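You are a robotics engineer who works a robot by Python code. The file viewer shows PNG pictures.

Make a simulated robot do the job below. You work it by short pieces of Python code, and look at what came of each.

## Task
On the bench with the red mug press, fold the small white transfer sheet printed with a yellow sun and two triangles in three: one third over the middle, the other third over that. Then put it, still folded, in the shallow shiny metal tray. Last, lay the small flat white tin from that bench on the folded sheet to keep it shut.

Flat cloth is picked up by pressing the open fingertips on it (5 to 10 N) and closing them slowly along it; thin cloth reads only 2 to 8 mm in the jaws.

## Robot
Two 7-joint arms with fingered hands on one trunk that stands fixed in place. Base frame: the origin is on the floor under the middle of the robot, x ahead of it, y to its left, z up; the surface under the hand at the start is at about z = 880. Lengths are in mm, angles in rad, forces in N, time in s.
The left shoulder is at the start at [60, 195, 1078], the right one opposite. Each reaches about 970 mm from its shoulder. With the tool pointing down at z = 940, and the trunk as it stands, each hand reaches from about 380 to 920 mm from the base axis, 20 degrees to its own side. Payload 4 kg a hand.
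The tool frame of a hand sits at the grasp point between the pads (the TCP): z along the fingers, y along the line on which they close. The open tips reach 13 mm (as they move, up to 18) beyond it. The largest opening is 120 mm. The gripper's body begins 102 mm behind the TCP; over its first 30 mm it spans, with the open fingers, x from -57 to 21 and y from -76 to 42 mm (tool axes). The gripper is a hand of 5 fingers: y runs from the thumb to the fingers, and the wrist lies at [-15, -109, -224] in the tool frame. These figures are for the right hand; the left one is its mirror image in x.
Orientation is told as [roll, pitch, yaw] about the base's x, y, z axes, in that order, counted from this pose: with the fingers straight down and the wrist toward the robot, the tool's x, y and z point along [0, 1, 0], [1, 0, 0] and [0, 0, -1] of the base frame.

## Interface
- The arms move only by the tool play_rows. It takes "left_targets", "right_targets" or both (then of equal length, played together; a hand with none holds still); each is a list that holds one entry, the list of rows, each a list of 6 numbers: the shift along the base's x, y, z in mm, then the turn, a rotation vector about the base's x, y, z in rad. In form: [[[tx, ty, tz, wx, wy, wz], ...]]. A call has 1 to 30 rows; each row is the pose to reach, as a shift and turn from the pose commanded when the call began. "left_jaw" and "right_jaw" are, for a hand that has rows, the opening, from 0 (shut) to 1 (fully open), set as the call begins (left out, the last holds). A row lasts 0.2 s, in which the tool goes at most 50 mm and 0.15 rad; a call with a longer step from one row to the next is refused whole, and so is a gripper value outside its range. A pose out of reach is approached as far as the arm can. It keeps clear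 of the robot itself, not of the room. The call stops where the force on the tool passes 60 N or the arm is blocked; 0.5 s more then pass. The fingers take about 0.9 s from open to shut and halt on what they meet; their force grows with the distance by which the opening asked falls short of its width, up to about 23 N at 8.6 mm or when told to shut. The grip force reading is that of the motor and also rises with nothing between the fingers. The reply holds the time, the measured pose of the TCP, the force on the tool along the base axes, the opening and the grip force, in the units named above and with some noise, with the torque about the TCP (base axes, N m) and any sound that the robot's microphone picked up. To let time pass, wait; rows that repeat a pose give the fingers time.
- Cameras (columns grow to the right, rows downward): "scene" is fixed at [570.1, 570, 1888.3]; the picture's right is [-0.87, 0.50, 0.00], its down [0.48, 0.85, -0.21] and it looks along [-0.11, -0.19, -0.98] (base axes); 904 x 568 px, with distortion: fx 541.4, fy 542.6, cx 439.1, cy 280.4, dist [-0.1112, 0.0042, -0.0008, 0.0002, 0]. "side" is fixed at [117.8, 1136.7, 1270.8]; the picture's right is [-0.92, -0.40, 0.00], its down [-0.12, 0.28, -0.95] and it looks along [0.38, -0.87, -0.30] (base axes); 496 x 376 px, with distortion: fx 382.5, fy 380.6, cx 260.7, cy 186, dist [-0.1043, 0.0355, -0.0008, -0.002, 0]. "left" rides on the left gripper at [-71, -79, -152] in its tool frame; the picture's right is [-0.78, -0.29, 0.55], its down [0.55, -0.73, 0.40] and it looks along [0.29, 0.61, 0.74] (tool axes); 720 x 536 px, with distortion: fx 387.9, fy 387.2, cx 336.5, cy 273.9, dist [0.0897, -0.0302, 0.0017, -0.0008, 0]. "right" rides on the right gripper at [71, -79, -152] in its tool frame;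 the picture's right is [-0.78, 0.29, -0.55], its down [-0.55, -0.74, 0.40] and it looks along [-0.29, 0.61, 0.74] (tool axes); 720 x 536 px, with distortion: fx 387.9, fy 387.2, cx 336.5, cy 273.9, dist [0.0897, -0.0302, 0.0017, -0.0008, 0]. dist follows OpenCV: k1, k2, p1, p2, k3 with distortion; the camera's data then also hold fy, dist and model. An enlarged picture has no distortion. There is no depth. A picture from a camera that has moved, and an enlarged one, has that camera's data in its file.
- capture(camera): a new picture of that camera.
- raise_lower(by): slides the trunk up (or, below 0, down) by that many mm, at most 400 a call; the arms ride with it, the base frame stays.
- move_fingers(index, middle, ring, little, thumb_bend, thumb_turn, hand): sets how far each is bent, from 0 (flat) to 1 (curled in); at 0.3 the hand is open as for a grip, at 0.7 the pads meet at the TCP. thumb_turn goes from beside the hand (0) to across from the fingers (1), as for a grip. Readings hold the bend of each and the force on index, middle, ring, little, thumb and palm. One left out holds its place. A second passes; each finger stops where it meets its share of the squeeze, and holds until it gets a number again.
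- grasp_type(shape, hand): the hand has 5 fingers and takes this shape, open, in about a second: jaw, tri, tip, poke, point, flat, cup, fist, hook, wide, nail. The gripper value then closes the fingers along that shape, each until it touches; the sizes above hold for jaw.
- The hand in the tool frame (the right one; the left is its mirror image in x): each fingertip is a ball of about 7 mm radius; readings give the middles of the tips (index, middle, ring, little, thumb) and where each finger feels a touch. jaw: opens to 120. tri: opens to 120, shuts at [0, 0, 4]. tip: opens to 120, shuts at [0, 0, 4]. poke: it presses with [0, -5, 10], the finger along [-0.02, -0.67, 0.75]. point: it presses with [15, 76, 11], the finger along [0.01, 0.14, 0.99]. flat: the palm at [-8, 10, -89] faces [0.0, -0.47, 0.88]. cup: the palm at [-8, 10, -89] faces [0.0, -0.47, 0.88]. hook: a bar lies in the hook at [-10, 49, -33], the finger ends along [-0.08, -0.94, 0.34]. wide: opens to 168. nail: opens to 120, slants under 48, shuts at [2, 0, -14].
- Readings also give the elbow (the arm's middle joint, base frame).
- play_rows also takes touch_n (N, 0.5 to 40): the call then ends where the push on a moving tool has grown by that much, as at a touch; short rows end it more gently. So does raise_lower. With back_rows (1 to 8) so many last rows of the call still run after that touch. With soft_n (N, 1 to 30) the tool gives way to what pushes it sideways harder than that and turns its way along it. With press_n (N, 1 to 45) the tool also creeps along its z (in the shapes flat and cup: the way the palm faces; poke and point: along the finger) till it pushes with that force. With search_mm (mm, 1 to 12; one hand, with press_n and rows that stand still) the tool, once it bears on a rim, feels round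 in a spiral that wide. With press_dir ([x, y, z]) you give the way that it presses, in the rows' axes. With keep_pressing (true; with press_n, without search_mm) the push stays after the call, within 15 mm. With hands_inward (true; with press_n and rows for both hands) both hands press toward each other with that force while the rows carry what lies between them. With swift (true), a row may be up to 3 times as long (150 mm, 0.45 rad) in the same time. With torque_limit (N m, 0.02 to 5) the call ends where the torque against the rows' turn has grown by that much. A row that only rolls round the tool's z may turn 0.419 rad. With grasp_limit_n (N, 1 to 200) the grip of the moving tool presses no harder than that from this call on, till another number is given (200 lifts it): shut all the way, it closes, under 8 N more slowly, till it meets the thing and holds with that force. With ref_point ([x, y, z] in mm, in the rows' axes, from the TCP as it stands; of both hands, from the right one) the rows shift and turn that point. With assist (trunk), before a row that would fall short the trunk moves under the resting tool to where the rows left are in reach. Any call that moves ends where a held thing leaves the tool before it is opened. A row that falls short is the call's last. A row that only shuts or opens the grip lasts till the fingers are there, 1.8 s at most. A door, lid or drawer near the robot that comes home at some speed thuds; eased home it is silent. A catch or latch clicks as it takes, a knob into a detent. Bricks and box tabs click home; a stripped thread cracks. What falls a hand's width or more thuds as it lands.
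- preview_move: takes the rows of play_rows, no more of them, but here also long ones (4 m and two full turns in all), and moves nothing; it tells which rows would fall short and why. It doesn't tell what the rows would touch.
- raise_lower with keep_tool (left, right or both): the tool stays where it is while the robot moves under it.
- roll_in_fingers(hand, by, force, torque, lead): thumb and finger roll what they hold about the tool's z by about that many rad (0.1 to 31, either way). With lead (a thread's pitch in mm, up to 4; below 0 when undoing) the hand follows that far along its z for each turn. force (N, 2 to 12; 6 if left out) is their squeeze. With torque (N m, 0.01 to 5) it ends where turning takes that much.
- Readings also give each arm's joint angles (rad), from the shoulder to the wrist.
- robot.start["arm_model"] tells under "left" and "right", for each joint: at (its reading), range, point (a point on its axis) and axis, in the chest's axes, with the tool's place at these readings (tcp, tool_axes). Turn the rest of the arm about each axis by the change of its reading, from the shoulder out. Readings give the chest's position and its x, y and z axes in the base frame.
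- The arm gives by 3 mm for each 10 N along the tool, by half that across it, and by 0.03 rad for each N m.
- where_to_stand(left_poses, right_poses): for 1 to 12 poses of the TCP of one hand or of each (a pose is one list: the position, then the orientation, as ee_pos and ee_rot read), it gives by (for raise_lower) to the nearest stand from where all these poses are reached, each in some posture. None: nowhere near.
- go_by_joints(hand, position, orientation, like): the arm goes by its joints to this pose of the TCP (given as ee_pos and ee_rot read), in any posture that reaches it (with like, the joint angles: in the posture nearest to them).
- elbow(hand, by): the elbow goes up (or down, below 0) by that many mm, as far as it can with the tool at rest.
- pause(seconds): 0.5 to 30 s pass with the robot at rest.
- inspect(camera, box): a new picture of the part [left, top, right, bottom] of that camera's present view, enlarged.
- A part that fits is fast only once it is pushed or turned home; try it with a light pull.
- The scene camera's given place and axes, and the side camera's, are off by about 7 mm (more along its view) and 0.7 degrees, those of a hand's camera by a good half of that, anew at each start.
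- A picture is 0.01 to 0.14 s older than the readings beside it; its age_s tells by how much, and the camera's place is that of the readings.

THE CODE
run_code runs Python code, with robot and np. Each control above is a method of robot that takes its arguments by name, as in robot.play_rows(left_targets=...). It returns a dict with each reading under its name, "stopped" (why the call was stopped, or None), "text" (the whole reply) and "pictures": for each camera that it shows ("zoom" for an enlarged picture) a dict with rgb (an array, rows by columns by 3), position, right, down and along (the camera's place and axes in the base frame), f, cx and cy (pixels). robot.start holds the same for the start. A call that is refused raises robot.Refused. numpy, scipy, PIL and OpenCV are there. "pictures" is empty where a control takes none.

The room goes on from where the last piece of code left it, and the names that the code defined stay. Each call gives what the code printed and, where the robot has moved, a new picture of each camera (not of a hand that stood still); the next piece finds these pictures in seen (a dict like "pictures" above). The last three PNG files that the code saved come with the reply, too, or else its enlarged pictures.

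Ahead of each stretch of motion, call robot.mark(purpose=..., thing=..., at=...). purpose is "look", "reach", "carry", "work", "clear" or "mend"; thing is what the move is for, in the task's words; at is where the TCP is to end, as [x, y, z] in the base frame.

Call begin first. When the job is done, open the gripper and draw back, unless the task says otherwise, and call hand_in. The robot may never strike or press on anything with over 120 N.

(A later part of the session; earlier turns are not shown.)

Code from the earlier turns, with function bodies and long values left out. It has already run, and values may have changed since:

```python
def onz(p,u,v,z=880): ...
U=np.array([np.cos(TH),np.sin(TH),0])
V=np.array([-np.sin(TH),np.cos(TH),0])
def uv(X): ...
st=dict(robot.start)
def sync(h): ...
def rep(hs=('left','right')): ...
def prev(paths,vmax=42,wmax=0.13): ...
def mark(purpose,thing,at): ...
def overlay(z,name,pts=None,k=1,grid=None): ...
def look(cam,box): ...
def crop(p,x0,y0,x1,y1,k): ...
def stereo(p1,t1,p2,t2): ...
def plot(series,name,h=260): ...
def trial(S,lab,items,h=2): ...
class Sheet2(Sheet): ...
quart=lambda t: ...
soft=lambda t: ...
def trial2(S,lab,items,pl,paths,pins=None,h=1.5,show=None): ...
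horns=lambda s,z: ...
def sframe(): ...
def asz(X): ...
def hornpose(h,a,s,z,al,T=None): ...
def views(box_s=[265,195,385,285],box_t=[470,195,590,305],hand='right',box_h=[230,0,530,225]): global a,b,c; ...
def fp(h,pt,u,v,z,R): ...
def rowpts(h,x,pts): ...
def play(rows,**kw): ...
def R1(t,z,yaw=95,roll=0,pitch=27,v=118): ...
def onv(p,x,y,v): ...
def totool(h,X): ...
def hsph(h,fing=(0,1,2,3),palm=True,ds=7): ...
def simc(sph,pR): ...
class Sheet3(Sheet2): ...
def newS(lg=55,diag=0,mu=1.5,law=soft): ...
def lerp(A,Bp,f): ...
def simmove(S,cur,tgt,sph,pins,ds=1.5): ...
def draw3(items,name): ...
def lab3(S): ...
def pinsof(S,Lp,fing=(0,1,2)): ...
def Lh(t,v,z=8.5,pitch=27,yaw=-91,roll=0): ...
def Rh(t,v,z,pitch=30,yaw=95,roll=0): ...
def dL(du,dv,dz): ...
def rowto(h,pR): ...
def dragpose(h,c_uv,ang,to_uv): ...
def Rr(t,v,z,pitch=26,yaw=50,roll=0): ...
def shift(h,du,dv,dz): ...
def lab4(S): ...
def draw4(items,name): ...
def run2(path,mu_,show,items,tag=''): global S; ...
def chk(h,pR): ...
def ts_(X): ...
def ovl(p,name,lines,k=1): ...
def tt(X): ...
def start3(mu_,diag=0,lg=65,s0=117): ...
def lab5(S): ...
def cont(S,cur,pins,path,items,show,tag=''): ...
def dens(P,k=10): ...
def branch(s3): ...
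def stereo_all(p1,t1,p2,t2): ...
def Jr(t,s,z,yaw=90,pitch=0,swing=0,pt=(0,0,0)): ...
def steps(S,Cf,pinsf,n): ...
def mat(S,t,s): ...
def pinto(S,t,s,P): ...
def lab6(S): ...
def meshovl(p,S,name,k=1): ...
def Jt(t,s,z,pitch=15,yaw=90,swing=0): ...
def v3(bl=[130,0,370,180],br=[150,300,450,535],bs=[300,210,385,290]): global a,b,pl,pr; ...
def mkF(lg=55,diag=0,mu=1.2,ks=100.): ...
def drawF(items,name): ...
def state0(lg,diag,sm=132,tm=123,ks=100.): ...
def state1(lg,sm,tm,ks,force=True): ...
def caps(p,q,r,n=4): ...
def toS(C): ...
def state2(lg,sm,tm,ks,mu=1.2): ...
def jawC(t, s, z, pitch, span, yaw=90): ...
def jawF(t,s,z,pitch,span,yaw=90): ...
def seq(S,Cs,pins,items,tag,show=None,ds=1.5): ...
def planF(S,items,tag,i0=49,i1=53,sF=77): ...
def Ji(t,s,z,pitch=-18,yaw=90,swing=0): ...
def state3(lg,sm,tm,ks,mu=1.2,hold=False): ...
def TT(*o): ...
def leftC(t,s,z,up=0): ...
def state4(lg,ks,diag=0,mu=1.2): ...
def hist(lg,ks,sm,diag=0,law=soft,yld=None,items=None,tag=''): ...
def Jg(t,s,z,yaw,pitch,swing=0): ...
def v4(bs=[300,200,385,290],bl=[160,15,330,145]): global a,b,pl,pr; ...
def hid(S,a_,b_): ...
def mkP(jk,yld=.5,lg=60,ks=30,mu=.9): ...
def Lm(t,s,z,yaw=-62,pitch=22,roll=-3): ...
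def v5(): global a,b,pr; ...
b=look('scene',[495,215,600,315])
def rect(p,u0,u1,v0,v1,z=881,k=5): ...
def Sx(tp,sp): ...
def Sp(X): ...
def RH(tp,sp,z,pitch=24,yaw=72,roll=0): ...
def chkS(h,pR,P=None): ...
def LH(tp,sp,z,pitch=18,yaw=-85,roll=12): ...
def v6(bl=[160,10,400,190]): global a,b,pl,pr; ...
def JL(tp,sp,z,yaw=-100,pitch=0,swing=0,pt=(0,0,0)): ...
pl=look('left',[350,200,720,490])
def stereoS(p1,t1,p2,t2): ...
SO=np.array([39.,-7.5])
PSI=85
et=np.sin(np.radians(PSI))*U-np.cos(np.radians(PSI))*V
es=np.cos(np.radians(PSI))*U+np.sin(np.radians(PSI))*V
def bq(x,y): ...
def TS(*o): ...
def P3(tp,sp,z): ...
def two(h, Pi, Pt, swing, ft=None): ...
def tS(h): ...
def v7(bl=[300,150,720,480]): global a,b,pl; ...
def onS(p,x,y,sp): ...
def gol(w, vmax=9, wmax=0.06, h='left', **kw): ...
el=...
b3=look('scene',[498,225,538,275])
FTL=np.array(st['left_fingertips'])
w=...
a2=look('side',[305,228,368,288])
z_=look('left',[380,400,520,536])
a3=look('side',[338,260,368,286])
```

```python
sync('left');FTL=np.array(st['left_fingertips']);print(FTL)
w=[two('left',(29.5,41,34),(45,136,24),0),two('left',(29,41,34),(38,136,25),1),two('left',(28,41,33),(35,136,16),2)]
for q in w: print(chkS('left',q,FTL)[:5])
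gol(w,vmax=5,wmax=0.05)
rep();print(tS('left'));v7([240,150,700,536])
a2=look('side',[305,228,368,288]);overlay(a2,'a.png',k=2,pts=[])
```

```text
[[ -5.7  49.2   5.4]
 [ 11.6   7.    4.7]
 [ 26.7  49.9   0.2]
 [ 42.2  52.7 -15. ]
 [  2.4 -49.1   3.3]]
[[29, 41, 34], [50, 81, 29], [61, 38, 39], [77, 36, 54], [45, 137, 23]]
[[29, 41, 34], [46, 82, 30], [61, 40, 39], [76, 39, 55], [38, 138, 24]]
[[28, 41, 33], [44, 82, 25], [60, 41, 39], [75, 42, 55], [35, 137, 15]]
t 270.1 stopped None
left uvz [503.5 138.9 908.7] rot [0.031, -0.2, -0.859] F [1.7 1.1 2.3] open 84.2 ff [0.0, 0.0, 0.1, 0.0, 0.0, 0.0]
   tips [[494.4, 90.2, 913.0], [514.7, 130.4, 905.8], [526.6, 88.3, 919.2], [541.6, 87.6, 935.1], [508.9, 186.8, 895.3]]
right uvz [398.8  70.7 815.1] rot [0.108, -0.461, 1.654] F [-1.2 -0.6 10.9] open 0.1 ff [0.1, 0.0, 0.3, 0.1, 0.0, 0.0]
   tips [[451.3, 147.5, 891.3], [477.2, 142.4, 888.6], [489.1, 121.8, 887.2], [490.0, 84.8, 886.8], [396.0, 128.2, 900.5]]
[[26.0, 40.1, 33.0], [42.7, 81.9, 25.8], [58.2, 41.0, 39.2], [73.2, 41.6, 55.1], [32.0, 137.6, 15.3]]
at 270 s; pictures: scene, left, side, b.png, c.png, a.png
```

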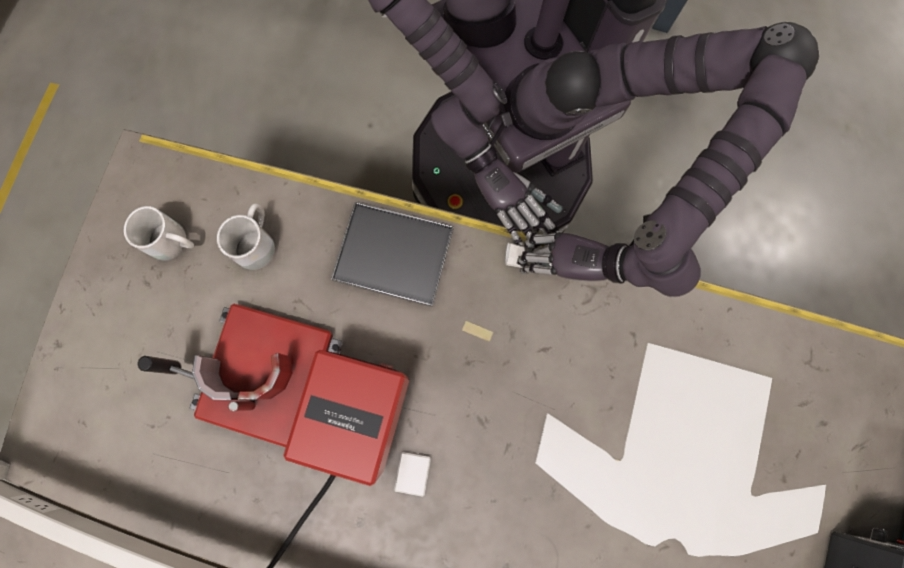

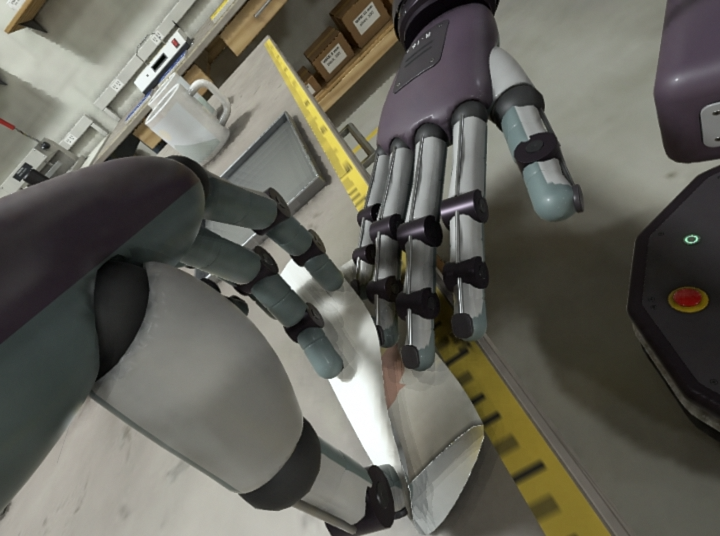

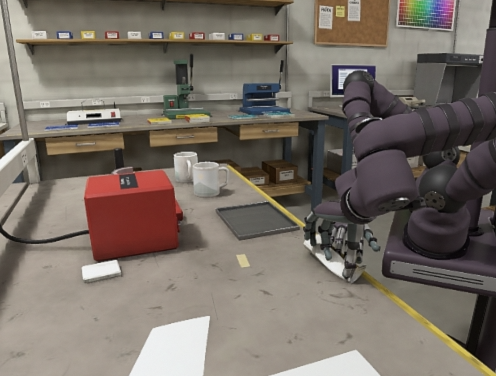

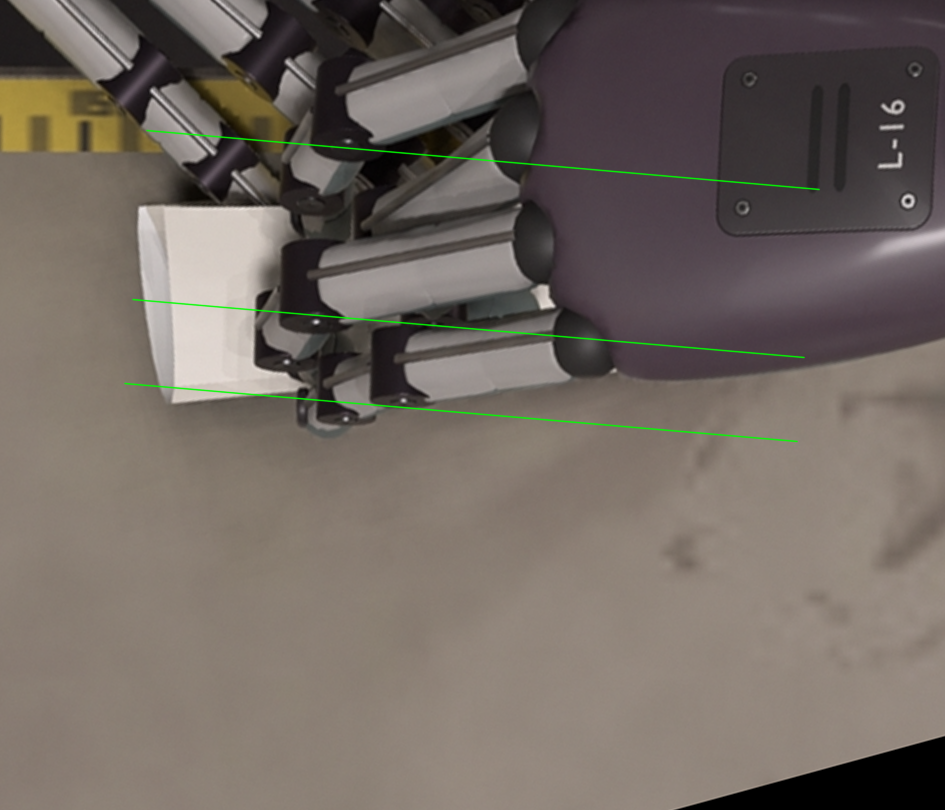

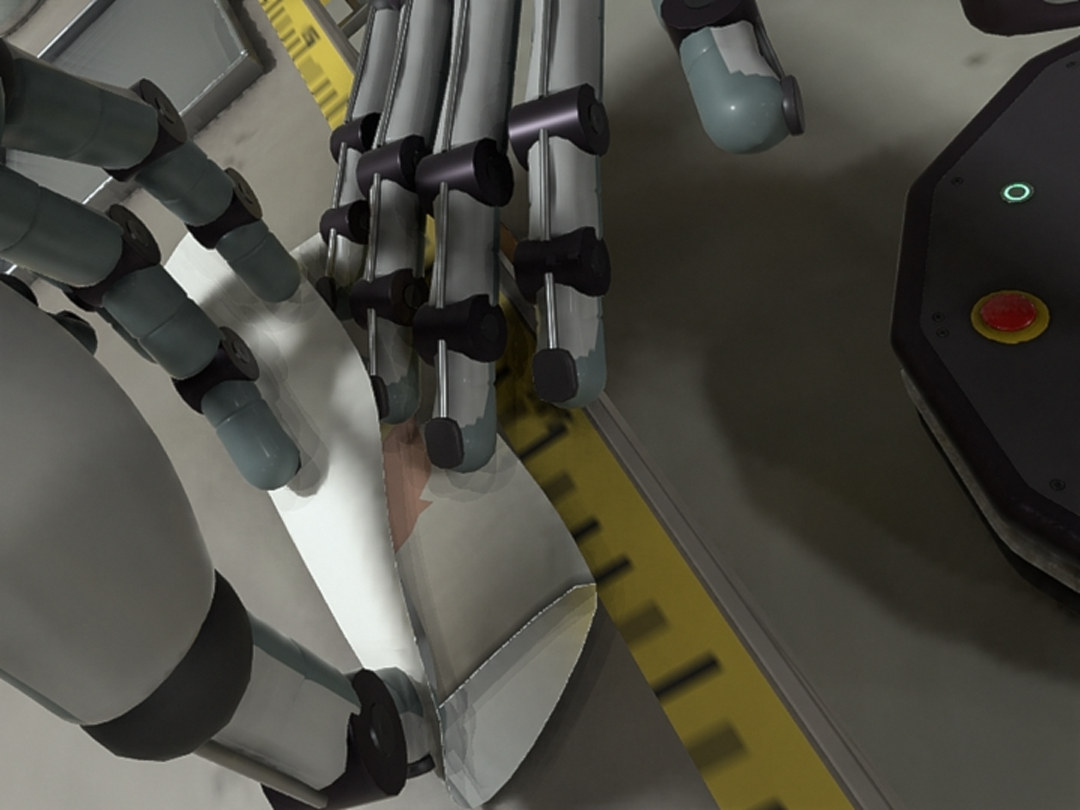

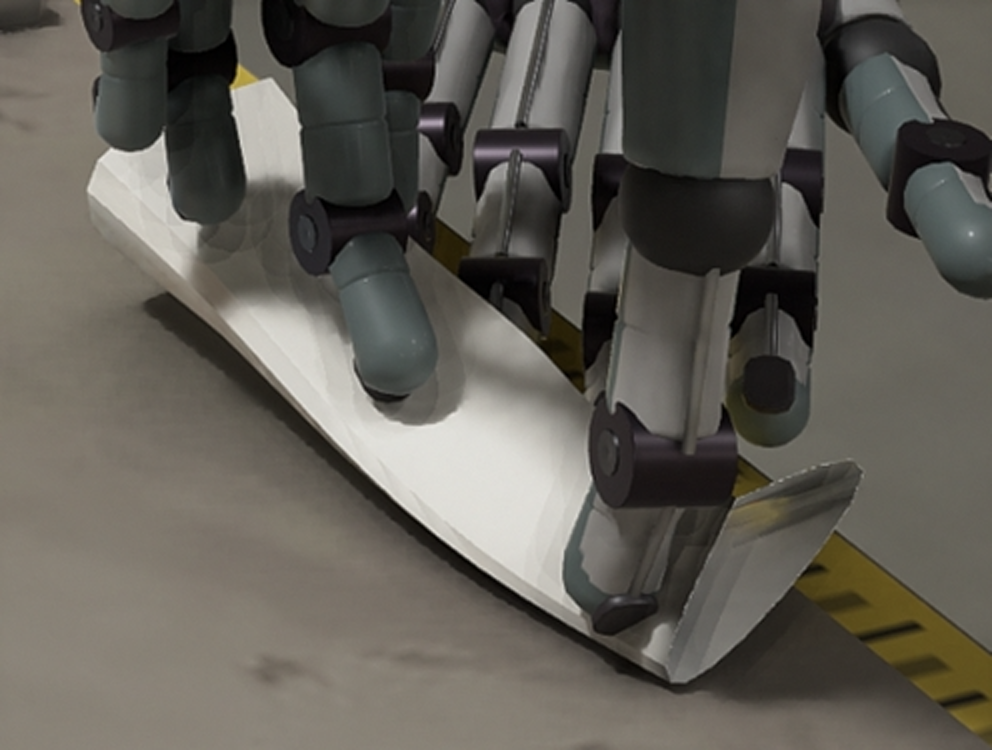

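```python
b3=look('scene',[498,225,548,280]);overlay(b3,'b.png',k=1.3,pts=[])
z_=look('left',[270,200,500,400]);overlay(z_,'c.png',k=1.4,pts=[])
print('VL',TS((pl,596/1.5,586/1.5),(a2,860/2,466/2)),'foldL',TS((pl,474/1.5,806/1.5),(a2,680/2,684/2)))
print('FR',TS((a2,272/2,78/2),(b,*bq(163,206))),'backR',TS((a2,89/2,190/2),(b,*bq(172,403))))
for x,y in [(498,435),(520,465),(545,500)]: print([Sp(ts_(uv(onz(pl,x/1.5,y/1.5,880+z)))).tolist() for z in (2,8)])
print('VR',[Sp(ts_(uv(onz(b,*bq(139,207),880+z)))).tolist() for z in (2,8)],[Sp(ts_(uv(onz(pl,321/1.5,234/1.5,880+z)))).tolist() for z in (2,8)])
print(tS('right'))
```

```text
VL ([-13.2, 139.3, 26.5], [0.7, 0.7]) foldL ([26.7, 155.5, 5.1], [0.6, 0.6])
FR ([27.6, 4.3, 38.2], [0.7, 0.7]) backR ([65.2, 10.4, 24.0], [0.9, 0.9])
[[-2.2, 91.4, 2.0], [-3.8, 95.3, 8.0]]
[[-4.0, 100.3, 2.0], [-5.5, 104.0, 8.0]]
[[-5.7, 109.9, 2.0], [-7.2, 113.2, 8.0]]
VR [[17.4, -0.1, 2.0], [19.3, -0.2, 8.0]] [[24.3, -3.7, 2.0], [21.6, 3.9, 8.0]]
[[-21.9, 93.4, 11.3], [4.3, 90.6, 8.6], [18.0, 71.1, 7.2], [22.1, 34.4, 6.8], [-75.3, 69.4, 20.5]]
at 270 s; pictures: b.png, c.png
```

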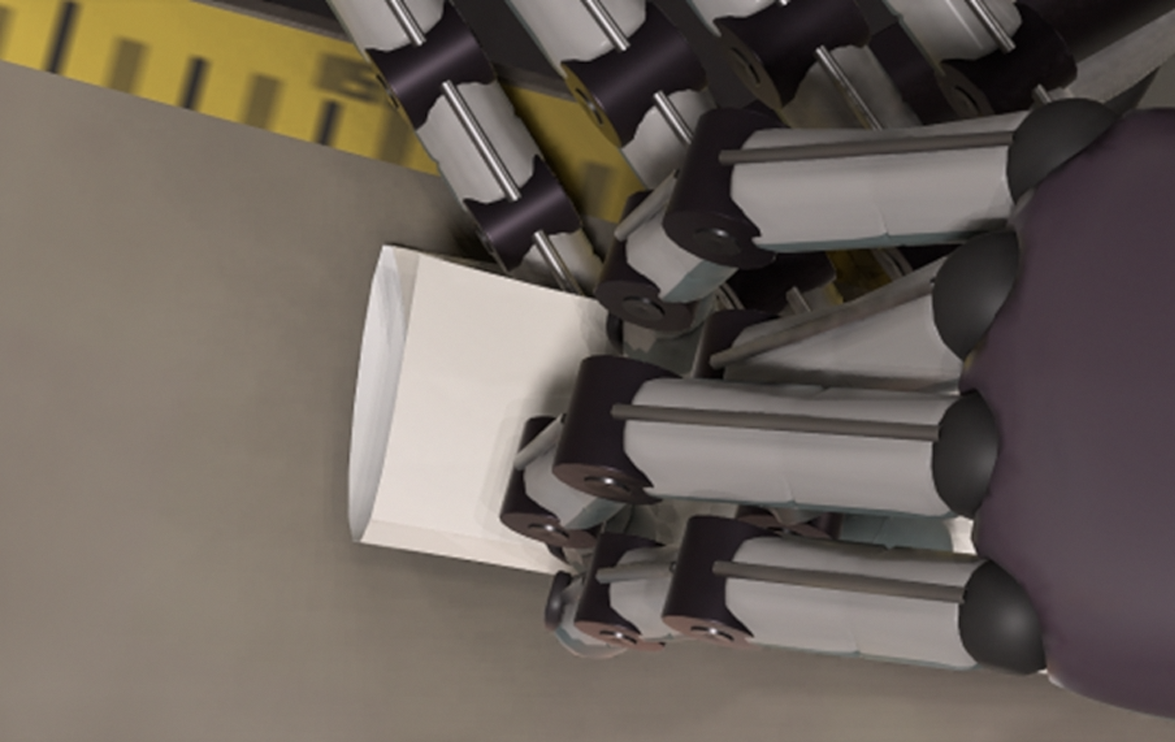

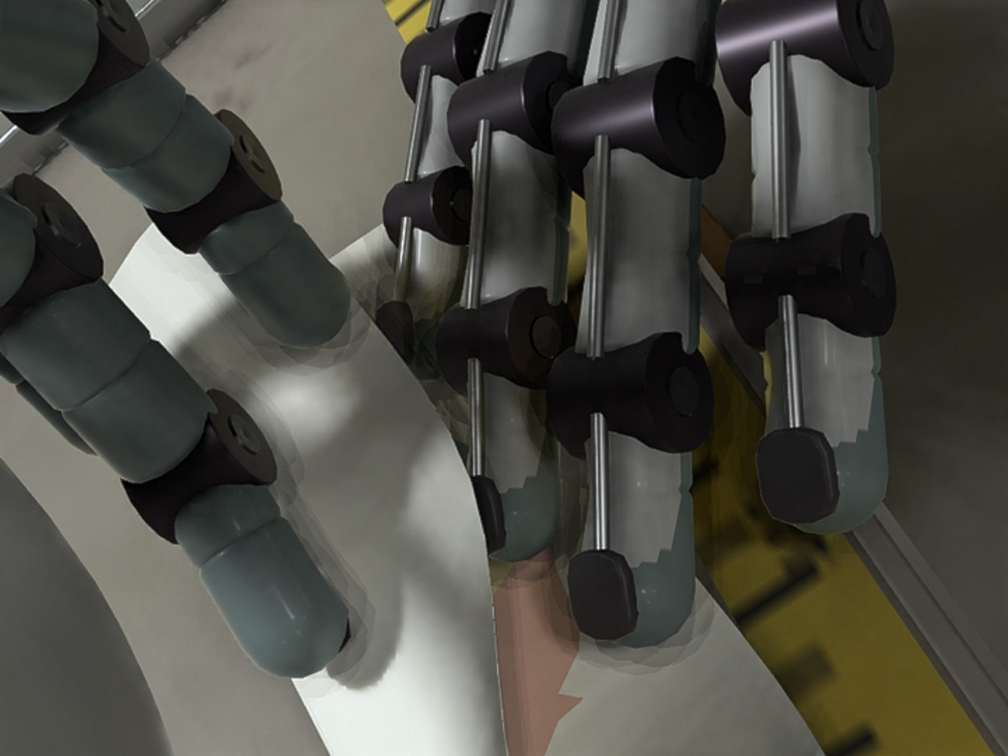

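```python
sync('left');FTL=np.array(st['left_fingertips'])
w=[two('left',(30,40,32),(40,137,15),0),two('left',(33,40,31),(49,137,15),-3)]
for q in w: print(chkS('left',q,FTL)[:5])
mark('mend','transfer sheet, second third',w[-1][0])
gol(w,vmax=6,wmax=0.05)
rep();print(tS('left'));v7([240,150,700,536])
a2=look('side',[305,228,368,288]);overlay(a2,'a.png',k=2,pts=[])
```

```text
[[30, 40, 32], [48, 81, 24], [62, 39, 37], [77, 39, 52], [40, 137, 14]]
[[33, 40, 31], [53, 79, 23], [65, 37, 34], [81, 35, 49], [49, 136, 15]]
STOP: stopped in row 4 (left hand): the held thing left the tool; the commanded pose is now the measured one
t 272.5 stopped None
left uvz [516.1 138.9 907.5] rot [-0.05, -0.174, -0.957] F [-0.3  1.   0.6] open 83.9 ff [0.1, 0.1, 0.0, 0.0, 0.1, 0.0]
   tips [[501.8, 91.3, 911.0], [526.0, 129.3, 903.5], [533.9, 85.7, 914.6], [549.9, 82.7, 929.3], [524.3, 187.5, 894.6]]
right uvz [399.   70.8 815. ] rot [0.105, -0.461, 1.656] F [-2.1 -0.2 11.5] open 0.1 ff [0.0, 0.0, 0.2, 0.0, 0.0, 0.0]
   tips [[451.3, 147.7, 891.1], [476.9, 144.9, 888.6], [488.9, 121.6, 886.8], [490.1, 85.0, 886.9], [396.0, 128.5, 900.3]]
[[33.3, 41.9, 31.0], [54.1, 81.8, 23.5], [65.7, 39.1, 34.6], [81.9, 37.5, 49.3], [47.3, 139.7, 14.6]]
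at 273 s; pictures: scene, left, side, b.png, c.png, a.png
```

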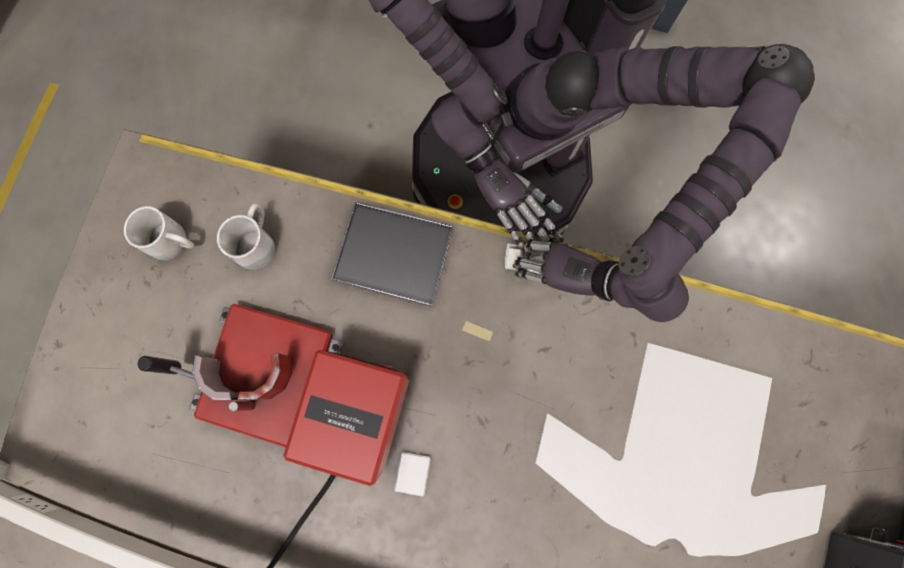

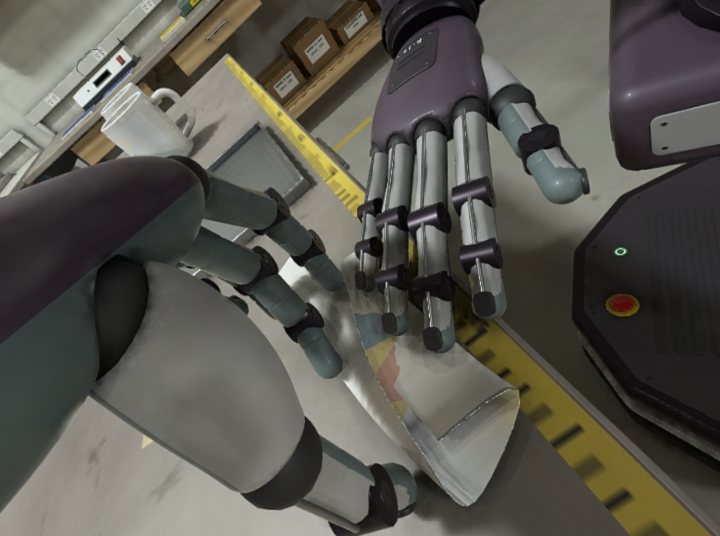

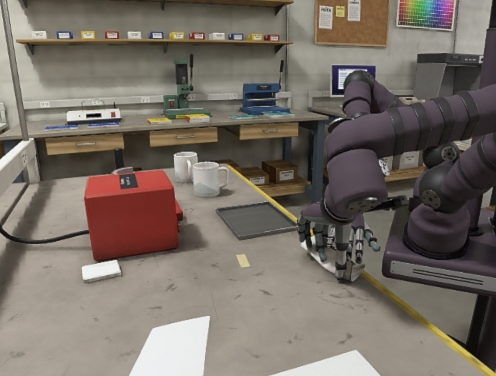

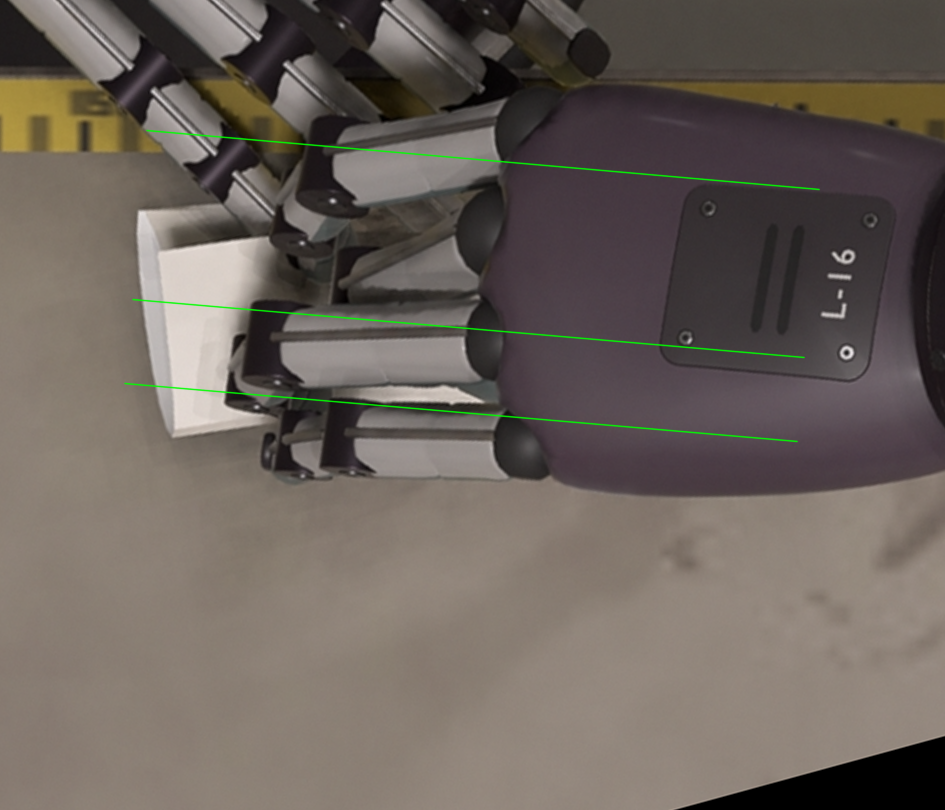

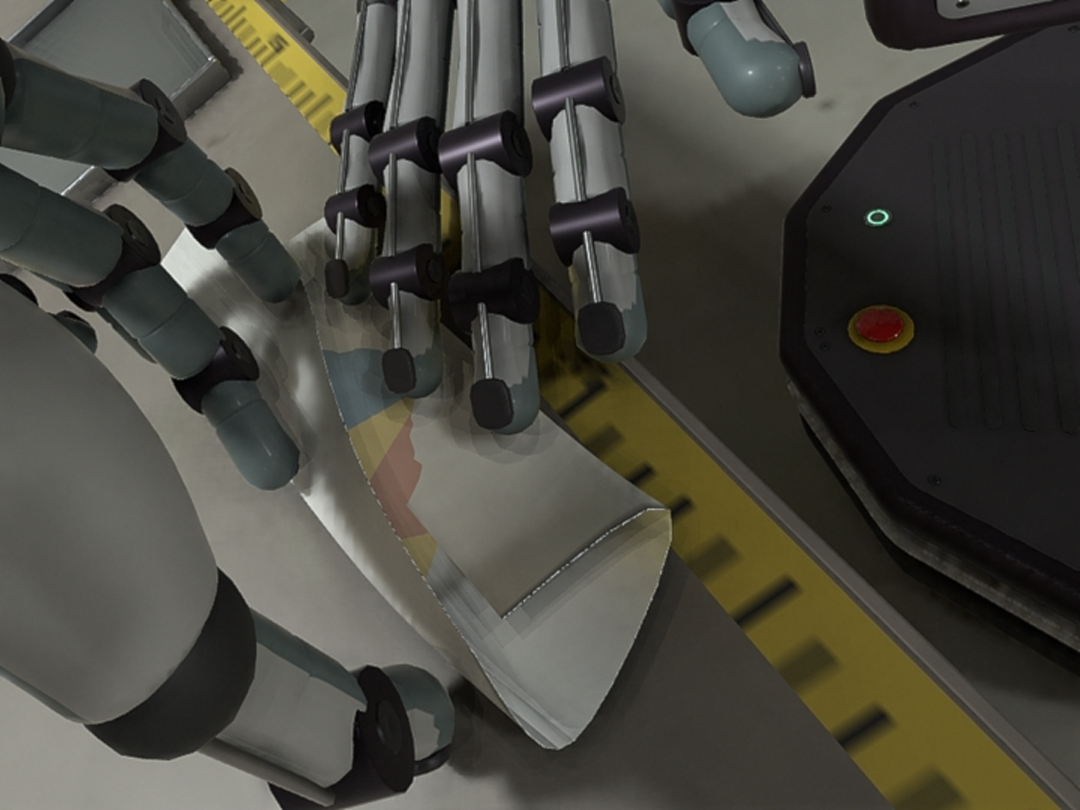

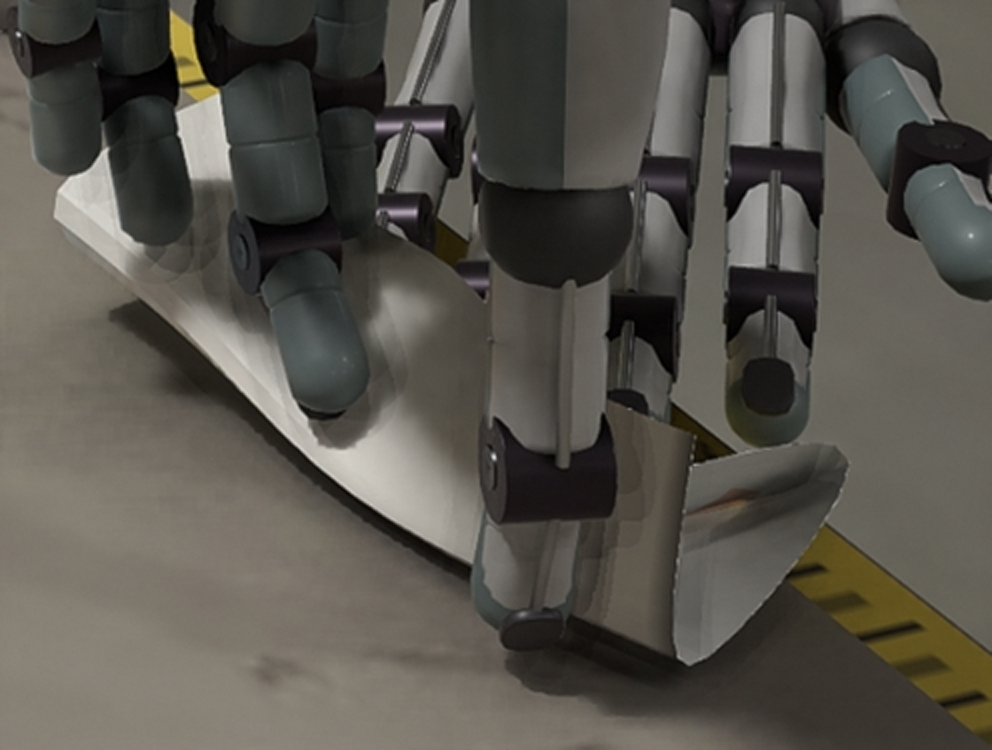

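```python
def frame(o,psi):
    global SO,PSI,et,es
    SO=np.array(o,float);PSI=psi
    et=np.sin(np.radians(PSI))*U-np.cos(np.radians(PSI))*V;es=np.cos(np.radians(PSI))*U+np.sin(np.radians(PSI))*V
frame([52.9,-8.7],98)
sync('left');FTL=np.array(st['left_fingertips']);print(tS('left'),tS('right'))
print('FL',TS((pl,507/1.5,708/1.5),(a2,694/2,436/2)),'VL',TS((pl,671/1.5,512/1.5),(a2,848/2,458/2)),'foldL',TS((pl,556/1.5,750/1.5),(a2,688/2,665/2)))
print('FR',TS((a2,219/2,95/2),(b,*bq(160,251))),'backR',TS((a2,55/2,212/2),(b,*bq(174,437))))
w=[two('left',(29,36,31),(62,126,33),-2),two('left',(29,35,31),(52,128,38),0),two('left',(28,34,30),(41,130,35),1),two('left',(27,34,28),(32,131,27),2)]
for q in w: print(chkS('left',q,FTL))
prev({'left':w})
```

```text
[[28.2, 36.4, 31.0], [57.5, 70.7, 23.5], [59.3, 26.4, 34.6], [74.7, 21.2, 49.3], [63.9, 128.6, 14.6]] [[-13.9, 99.3, 11.1], [11.0, 93.0, 8.6], [19.7, 68.2, 6.8], [15.8, 31.8, 6.9], [-71.3, 88.0, 20.3]]
FL ([45.7, 149.8, 45.5], [2.9, 2.9]) VL ([8.2, 141.9, 29.2], [0.3, 0.3]) foldL ([47.6, 149.3, 9.2], [1.2, 1.2])
FR ([23.7, -0.9, 36.3], [0.1, 0.1]) backR ([59.1, -1.7, 21.2], [0.8, 0.8])
[[29, 36, 31], [57, 71, 31], [60, 25, 35], [74, 18, 49], [63, 129, 33], [28, 48, 130], [91, 42, 130], [8, 174, 192], [101, 176, 261]]
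[[29, 35, 31], [53, 73, 34], [60, 28, 36], [75, 21, 51], [53, 131, 38], [23, 42, 130], [85, 43, 133], [-13, 163, 195], [75, 172, 269]]
[[28, 34, 30], [48, 74, 32], [60, 30, 35], [75, 26, 51], [41, 133, 35], [19, 43, 129], [81, 51, 133], [-30, 161, 191], [56, 181, 265]]
[[27, 34, 28], [44, 76, 28], [59, 33, 34], [74, 31, 50], [32, 133, 27], [16, 48, 126], [77, 61, 130], [-44, 165, 179], [38, 197, 254]]
7 every row is in reach
left fingertips at the last pose, as now bent (base frame): [[291.0, 416.0, 908.0], [268.0, 455.0, 908.0], [312.0, 442.0, 915.0], [322.0, 453.0, 930.0], [216.0, 480.0, 907.0]]
at 273 s; pictures: scene, side
```

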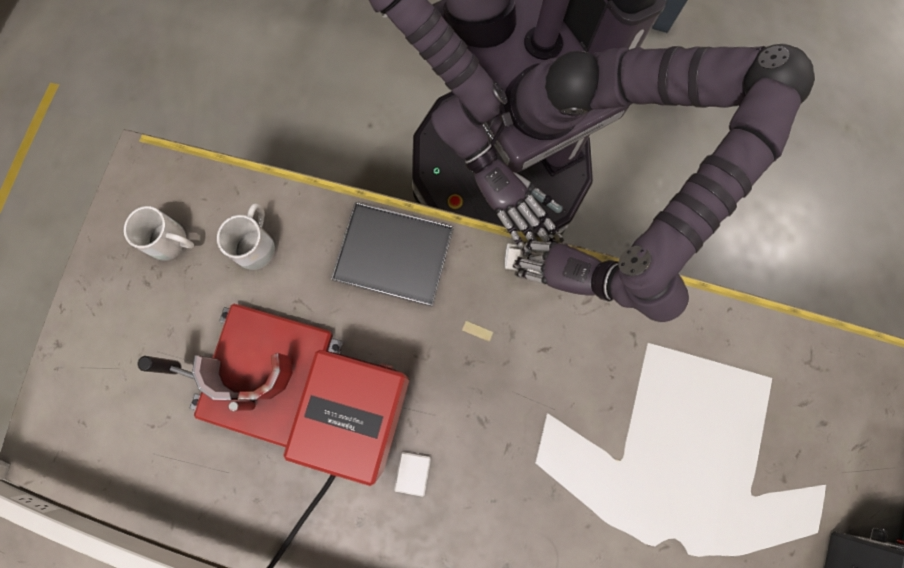

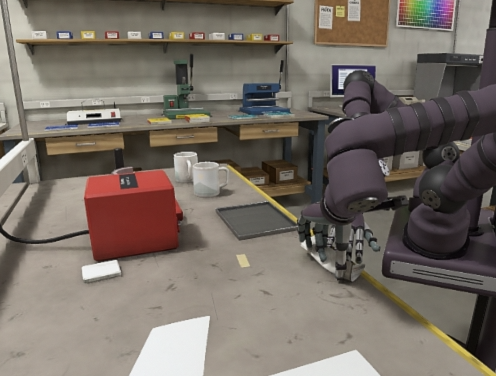

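```python
ea=dens(np.array([(375,225),(400,236),(440,262),(480,295),(540,345),(610,400),(650,420),(694,436)])/2)
stereoS(pl,np.array([(318,340),(335,400),(355,450),(385,510),(430,580),(470,650)])/1.5,a2,ea)
for (x,y),sp in [((120,272),25),((190,335),45),((260,410),68),((330,478),88),((400,530),104),((470,565),116),((600,632),137)]: print(sp,onS(a2,x/2,y/2,sp),onS(a2,x/2,y/2,sp-8))
for x,y in [(300,495),(350,560),(400,617),(450,668)]: print([Sp(ts_(uv(onz(pl,x/1.5,y/1.5,880+z)))).tolist() for z in (4,10)])
print([Sp(ts_(uv(onz(b,*bq(x,y),890)))).tolist() for x,y in [(262,426),(420,398),(490,405)]])
```

```text
[212.  226.7] [[31.1, 68.2, 36.7]]
[223.3 266.7] [[36.3, 86.4, 39.3]]
[236.7 300. ] [[39.2, 99.5, 40.2]]
[256.7 340. ] [[41.6, 113.7, 40.6]]
[286.7 386.7] [[42.7, 129.0, 40.8]]
[313.3 433.3] [[43.8, 142.7, 43.7]]
25 [63.4, 25.0, 22.7] [57.4, 17.0, 17.6]
45 [63.2, 45.0, 19.9] [57.0, 37.0, 14.6]
68 [65.9, 68.0, 17.6] [59.4, 60.0, 12.0]
88 [67.0, 88.0, 15.3] [60.3, 80.0, 9.4]
104 [65.5, 104.0, 13.6] [58.6, 96.0, 7.5]
116 [61.2, 116.0, 12.3] [54.2, 108.0, 6.1]
137 [52.9, 137.0, 9.1] [45.3, 129.0, 2.5]
[[61.7, 68.8, 4.0], [60.2, 73.6, 10.0]]
[[60.4, 91.6, 4.0], [59.0, 95.5, 10.0]]
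[[58.4, 109.4, 4.0], [57.0, 112.8, 10.0]]
[[56.1, 124.0, 4.0], [54.8, 126.8, 10.0]]
[[57.3, 18.4, 10.0], [56.0, 53.8, 10.0], [59.7, 68.9, 10.0]]
at 273 s; pictures: none, as the robot has not moved
```

```python
w=[two('left',(24,36,32),(64,128,14),-12),two('left',(15,38,32),(64,128,14),-18)]
for q in w: print(chkS('left',q,FTL))
prev({'left':w})
mark('work','transfer sheet, second third',w[-1][0])
gol(w,vmax=4.5,wmax=0.05)
rep();print(tS('left'));v7([240,150,700,536])
a2=look('side',[300,228,368,288]);overlay(a2,'a.png',k=2,pts=[])
```

```text
[[24, 36, 32], [54, 68, 21], [54, 23, 30], [71, 16, 42], [63, 126, 14], [46, 59, 126], [107, 48, 113], [48, 193, 174], [154, 195, 220]]
[[15, 38, 32], [47, 67, 20], [43, 22, 27], [60, 13, 37], [62, 124, 14], [48, 53, 125], [106, 37, 106], [68, 183, 178], [178, 172, 214]]
4 every row is in reach
left fingertips at the last pose, as now bent (base frame): [[281.0, 409.0, 912.0], [276.0, 453.0, 900.0], [311.0, 423.0, 907.0], [329.0, 432.0, 917.0], [241.0, 498.0, 895.0]]
t 275.0 stopped None
left uvz [510.7 134.6 907.4] rot [-0.315, -0.173, -1.086] F [ 0.8 -0.1  1.4] open 83.9 ff [0.1, 0.0, 0.0, 0.0, 0.0, 0.0]
   tips [[489.4, 89.8, 912.6], [517.4, 123.8, 900.7], [519.7, 79.0, 908.2], [538.2, 71.9, 917.6], [524.1, 182.0, 894.7]]
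right uvz [399.4  70.6 815.2] rot [0.105, -0.46, 1.654] F [-1.3  0.8 11.8] open 0.1 ff [0.0, 0.1, 0.2, 0.0, 0.0, 0.0]
   tips [[451.9, 147.5, 891.3], [478.4, 143.1, 888.7], [489.3, 121.8, 888.3], [490.0, 83.0, 887.3], [396.6, 128.4, 900.5]]
[[15.8, 36.7, 32.6], [48.2, 66.4, 20.7], [44.3, 21.8, 28.2], [61.6, 12.1, 37.6], [63.0, 123.1, 14.7]]
at 275 s; pictures: scene, left, side, b.png, c.png, a.png
```

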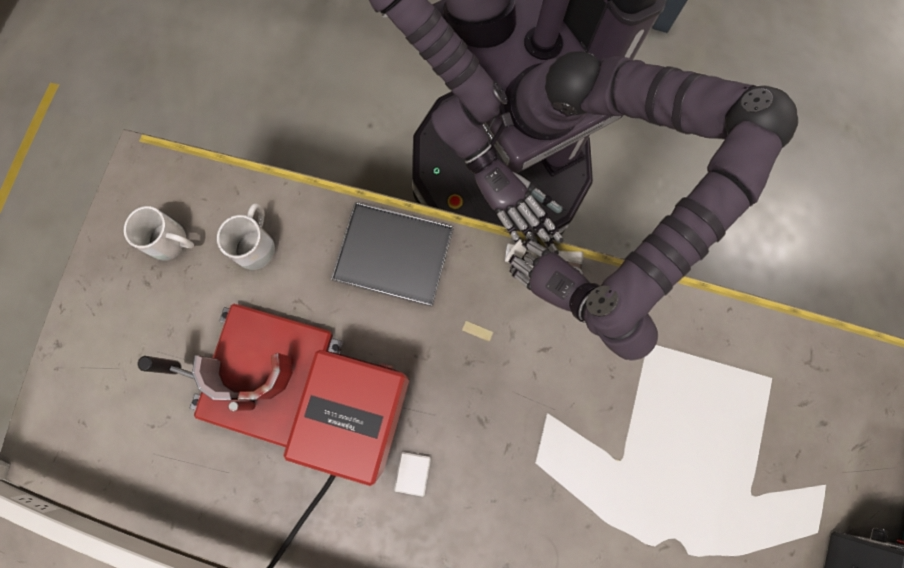

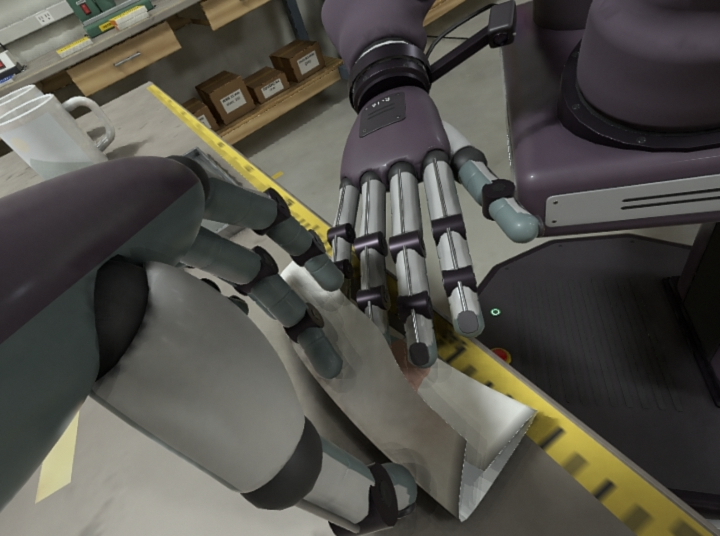

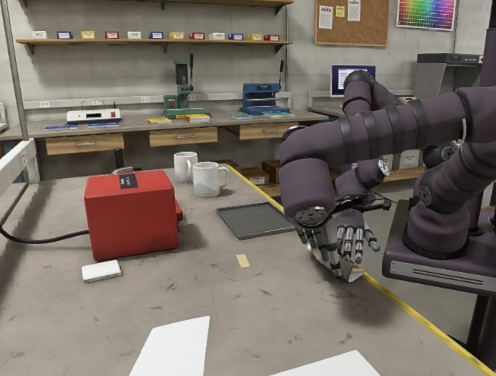

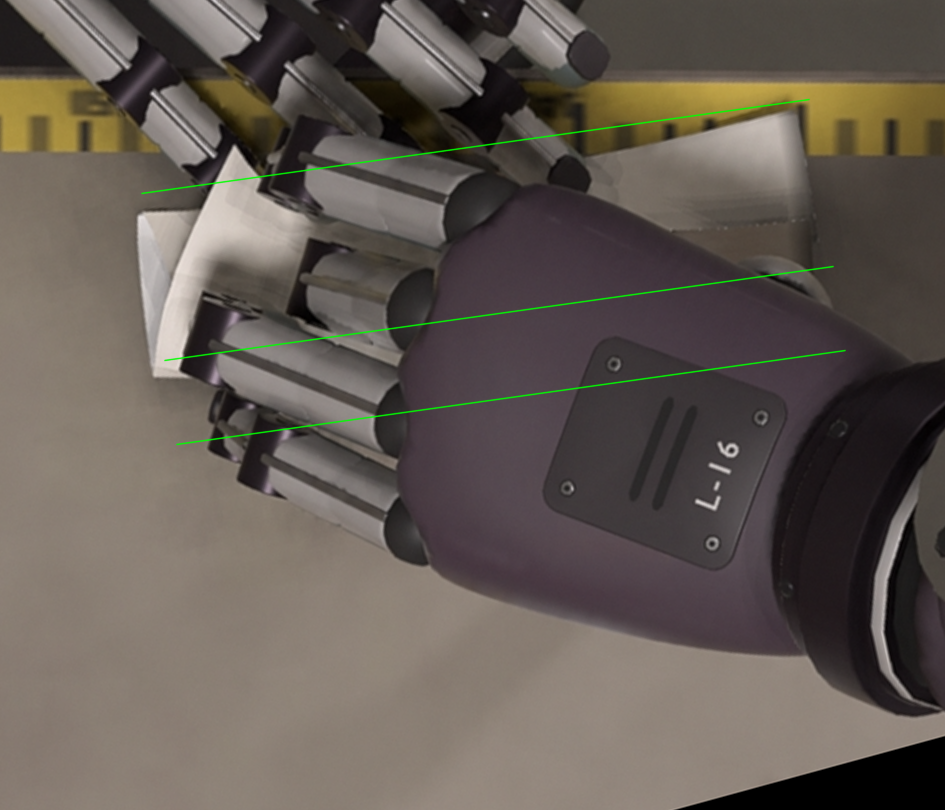

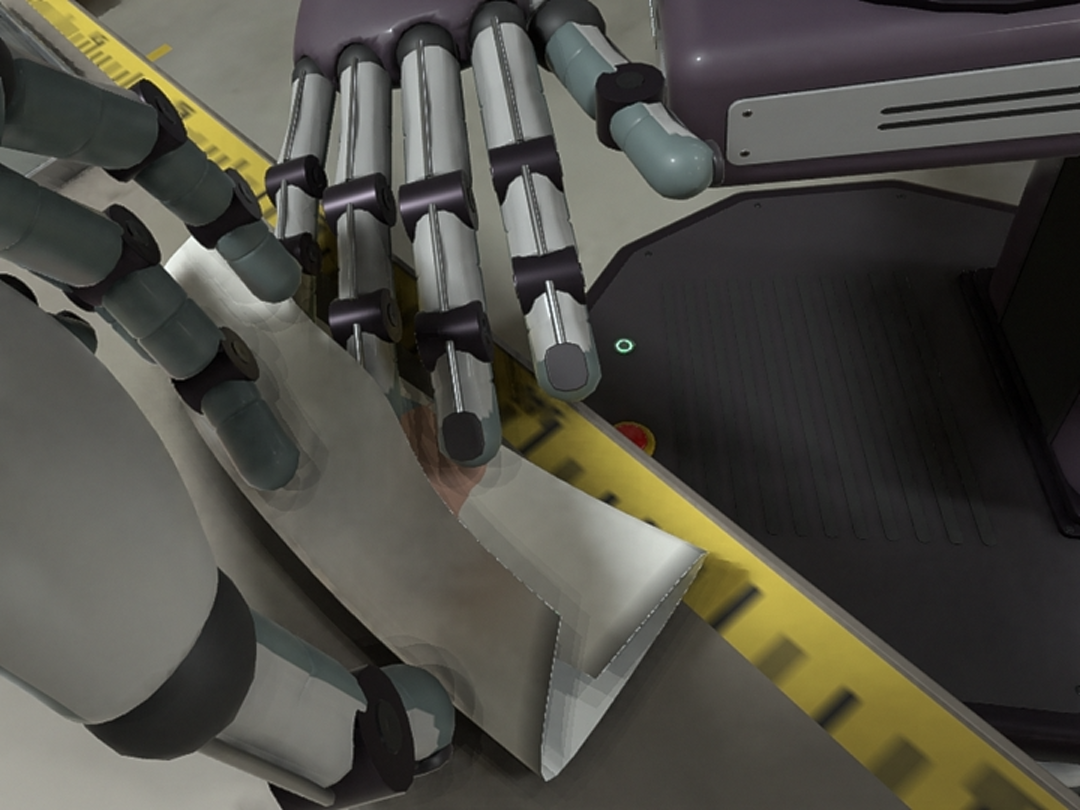

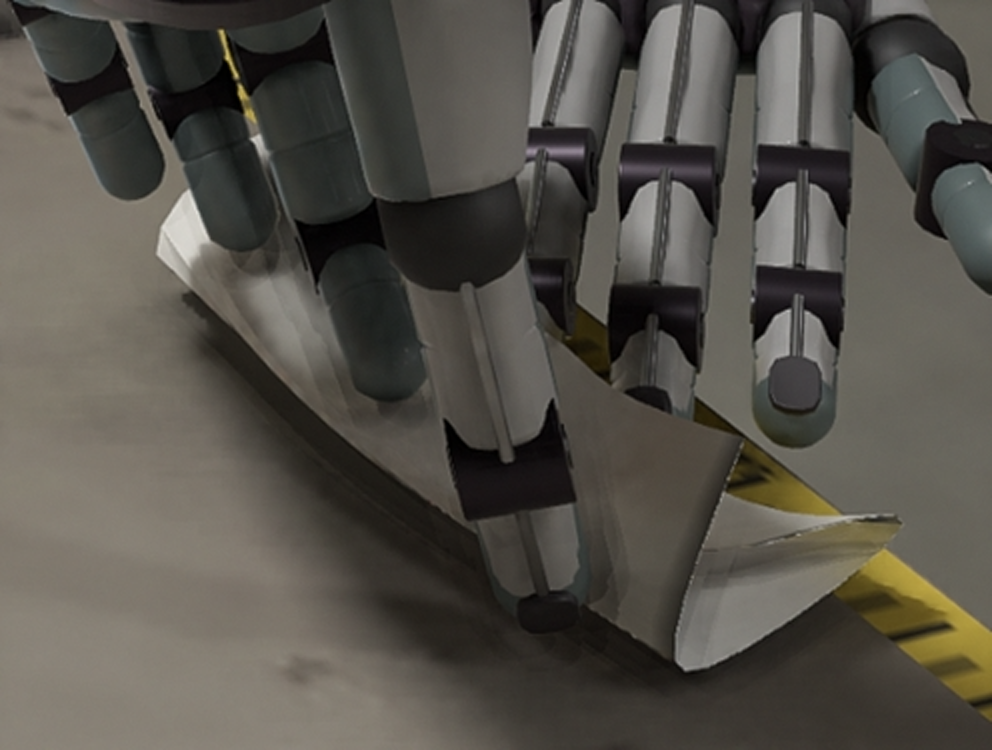

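```python
b3=look('scene',[498,225,548,280]);overlay(b3,'b.png',k=1.3,pts=[])
a3=look('side',[306,232,336,264]);overlay(a3,'c.png',k=2,pts=[])
print('FL',TS((pl,560/1.5,614/1.5),(a2,743/2,439/2)),'VL',TS((pl,706/1.5,554/1.5),(a2,902/2,522/2)),'foldL',TS((pl,547/1.5,780/1.5),(a2,686/2,670/2)))
print('backR',TS((a2,156/2,250/2),(b,*bq(153,377))))
print('FR',[Sp(ts_(uv(onz(b,*bq(234,146),880+z)))).tolist() for z in (25,32,40)])
for x,y in [(200,430),(240,495),(300,565),(370,632),(440,695),(500,745)]: print([Sp(ts_(uv(onz(pl,x/1.5,y/1.5,880+z)))).tolist() for z in (4,10)])
ea=dens(np.array([(550,338),(580,362),(610,383),(650,403),(695,421),(743,439)])/2)
stereoS(pl,np.array([(330,335),(370,378),(400,425),(430,475),(460,518),(510,568)])/1.5,a2,ea)
for x,y in [(330,335),(370,378),(400,425),(430,475),(460,518),(510,568)]: print([Sp(ts_(uv(onz(pl,x/1.5,y/1.5,880+z)))).tolist() for z in (24,32)])
```

```text
FL ([38.1, 142.0, 40.9], [0.3, 0.3]) VL ([8.4, 147.5, 20.9], [0.2, 0.2]) foldL ([53.6, 148.3, 9.2], [1.2, 1.2])
backR ([42.2, -3.3, 8.8], [0.8, 0.8])
FR [[0.2, 19.2, 25.0], [2.4, 18.3, 32.0], [4.9, 17.4, 40.0]]
[[53.3, 32.1, 4.0], [53.8, 37.4, 10.0]]
[[57.7, 56.7, 4.0], [58.1, 61.1, 10.0]]
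[[58.8, 82.2, 4.0], [59.3, 85.7, 10.0]]
[[58.0, 104.7, 4.0], [58.4, 107.5, 10.0]]
[[56.7, 123.5, 4.0], [57.2, 125.6, 10.0]]
[[55.3, 137.0, 4.0], [55.8, 138.7, 10.0]]
[220.  223.3] []
[246.7 252. ] []
[266.7 283.3] [[25.3, 89.2, 27.0]]
[286.7 316.7] [[30.9, 104.3, 30.8]]
[306.7 345.3] [[34.8, 116.5, 34.5]]
[340.  378.7] [[36.9, 130.4, 38.1]]
[[16.7, 55.1, 24.0], [19.6, 61.9, 32.0]]
[[19.7, 72.8, 24.0], [22.4, 78.6, 32.0]]
[[24.4, 87.3, 24.0], [26.8, 92.3, 32.0]]
[[29.1, 100.5, 24.0], [31.2, 104.9, 32.0]]
[[32.1, 111.5, 24.0], [34.2, 115.3, 32.0]]
[[33.5, 125.0, 24.0], [35.5, 128.0, 32.0]]
at 275 s; pictures: b.png, c.png
```

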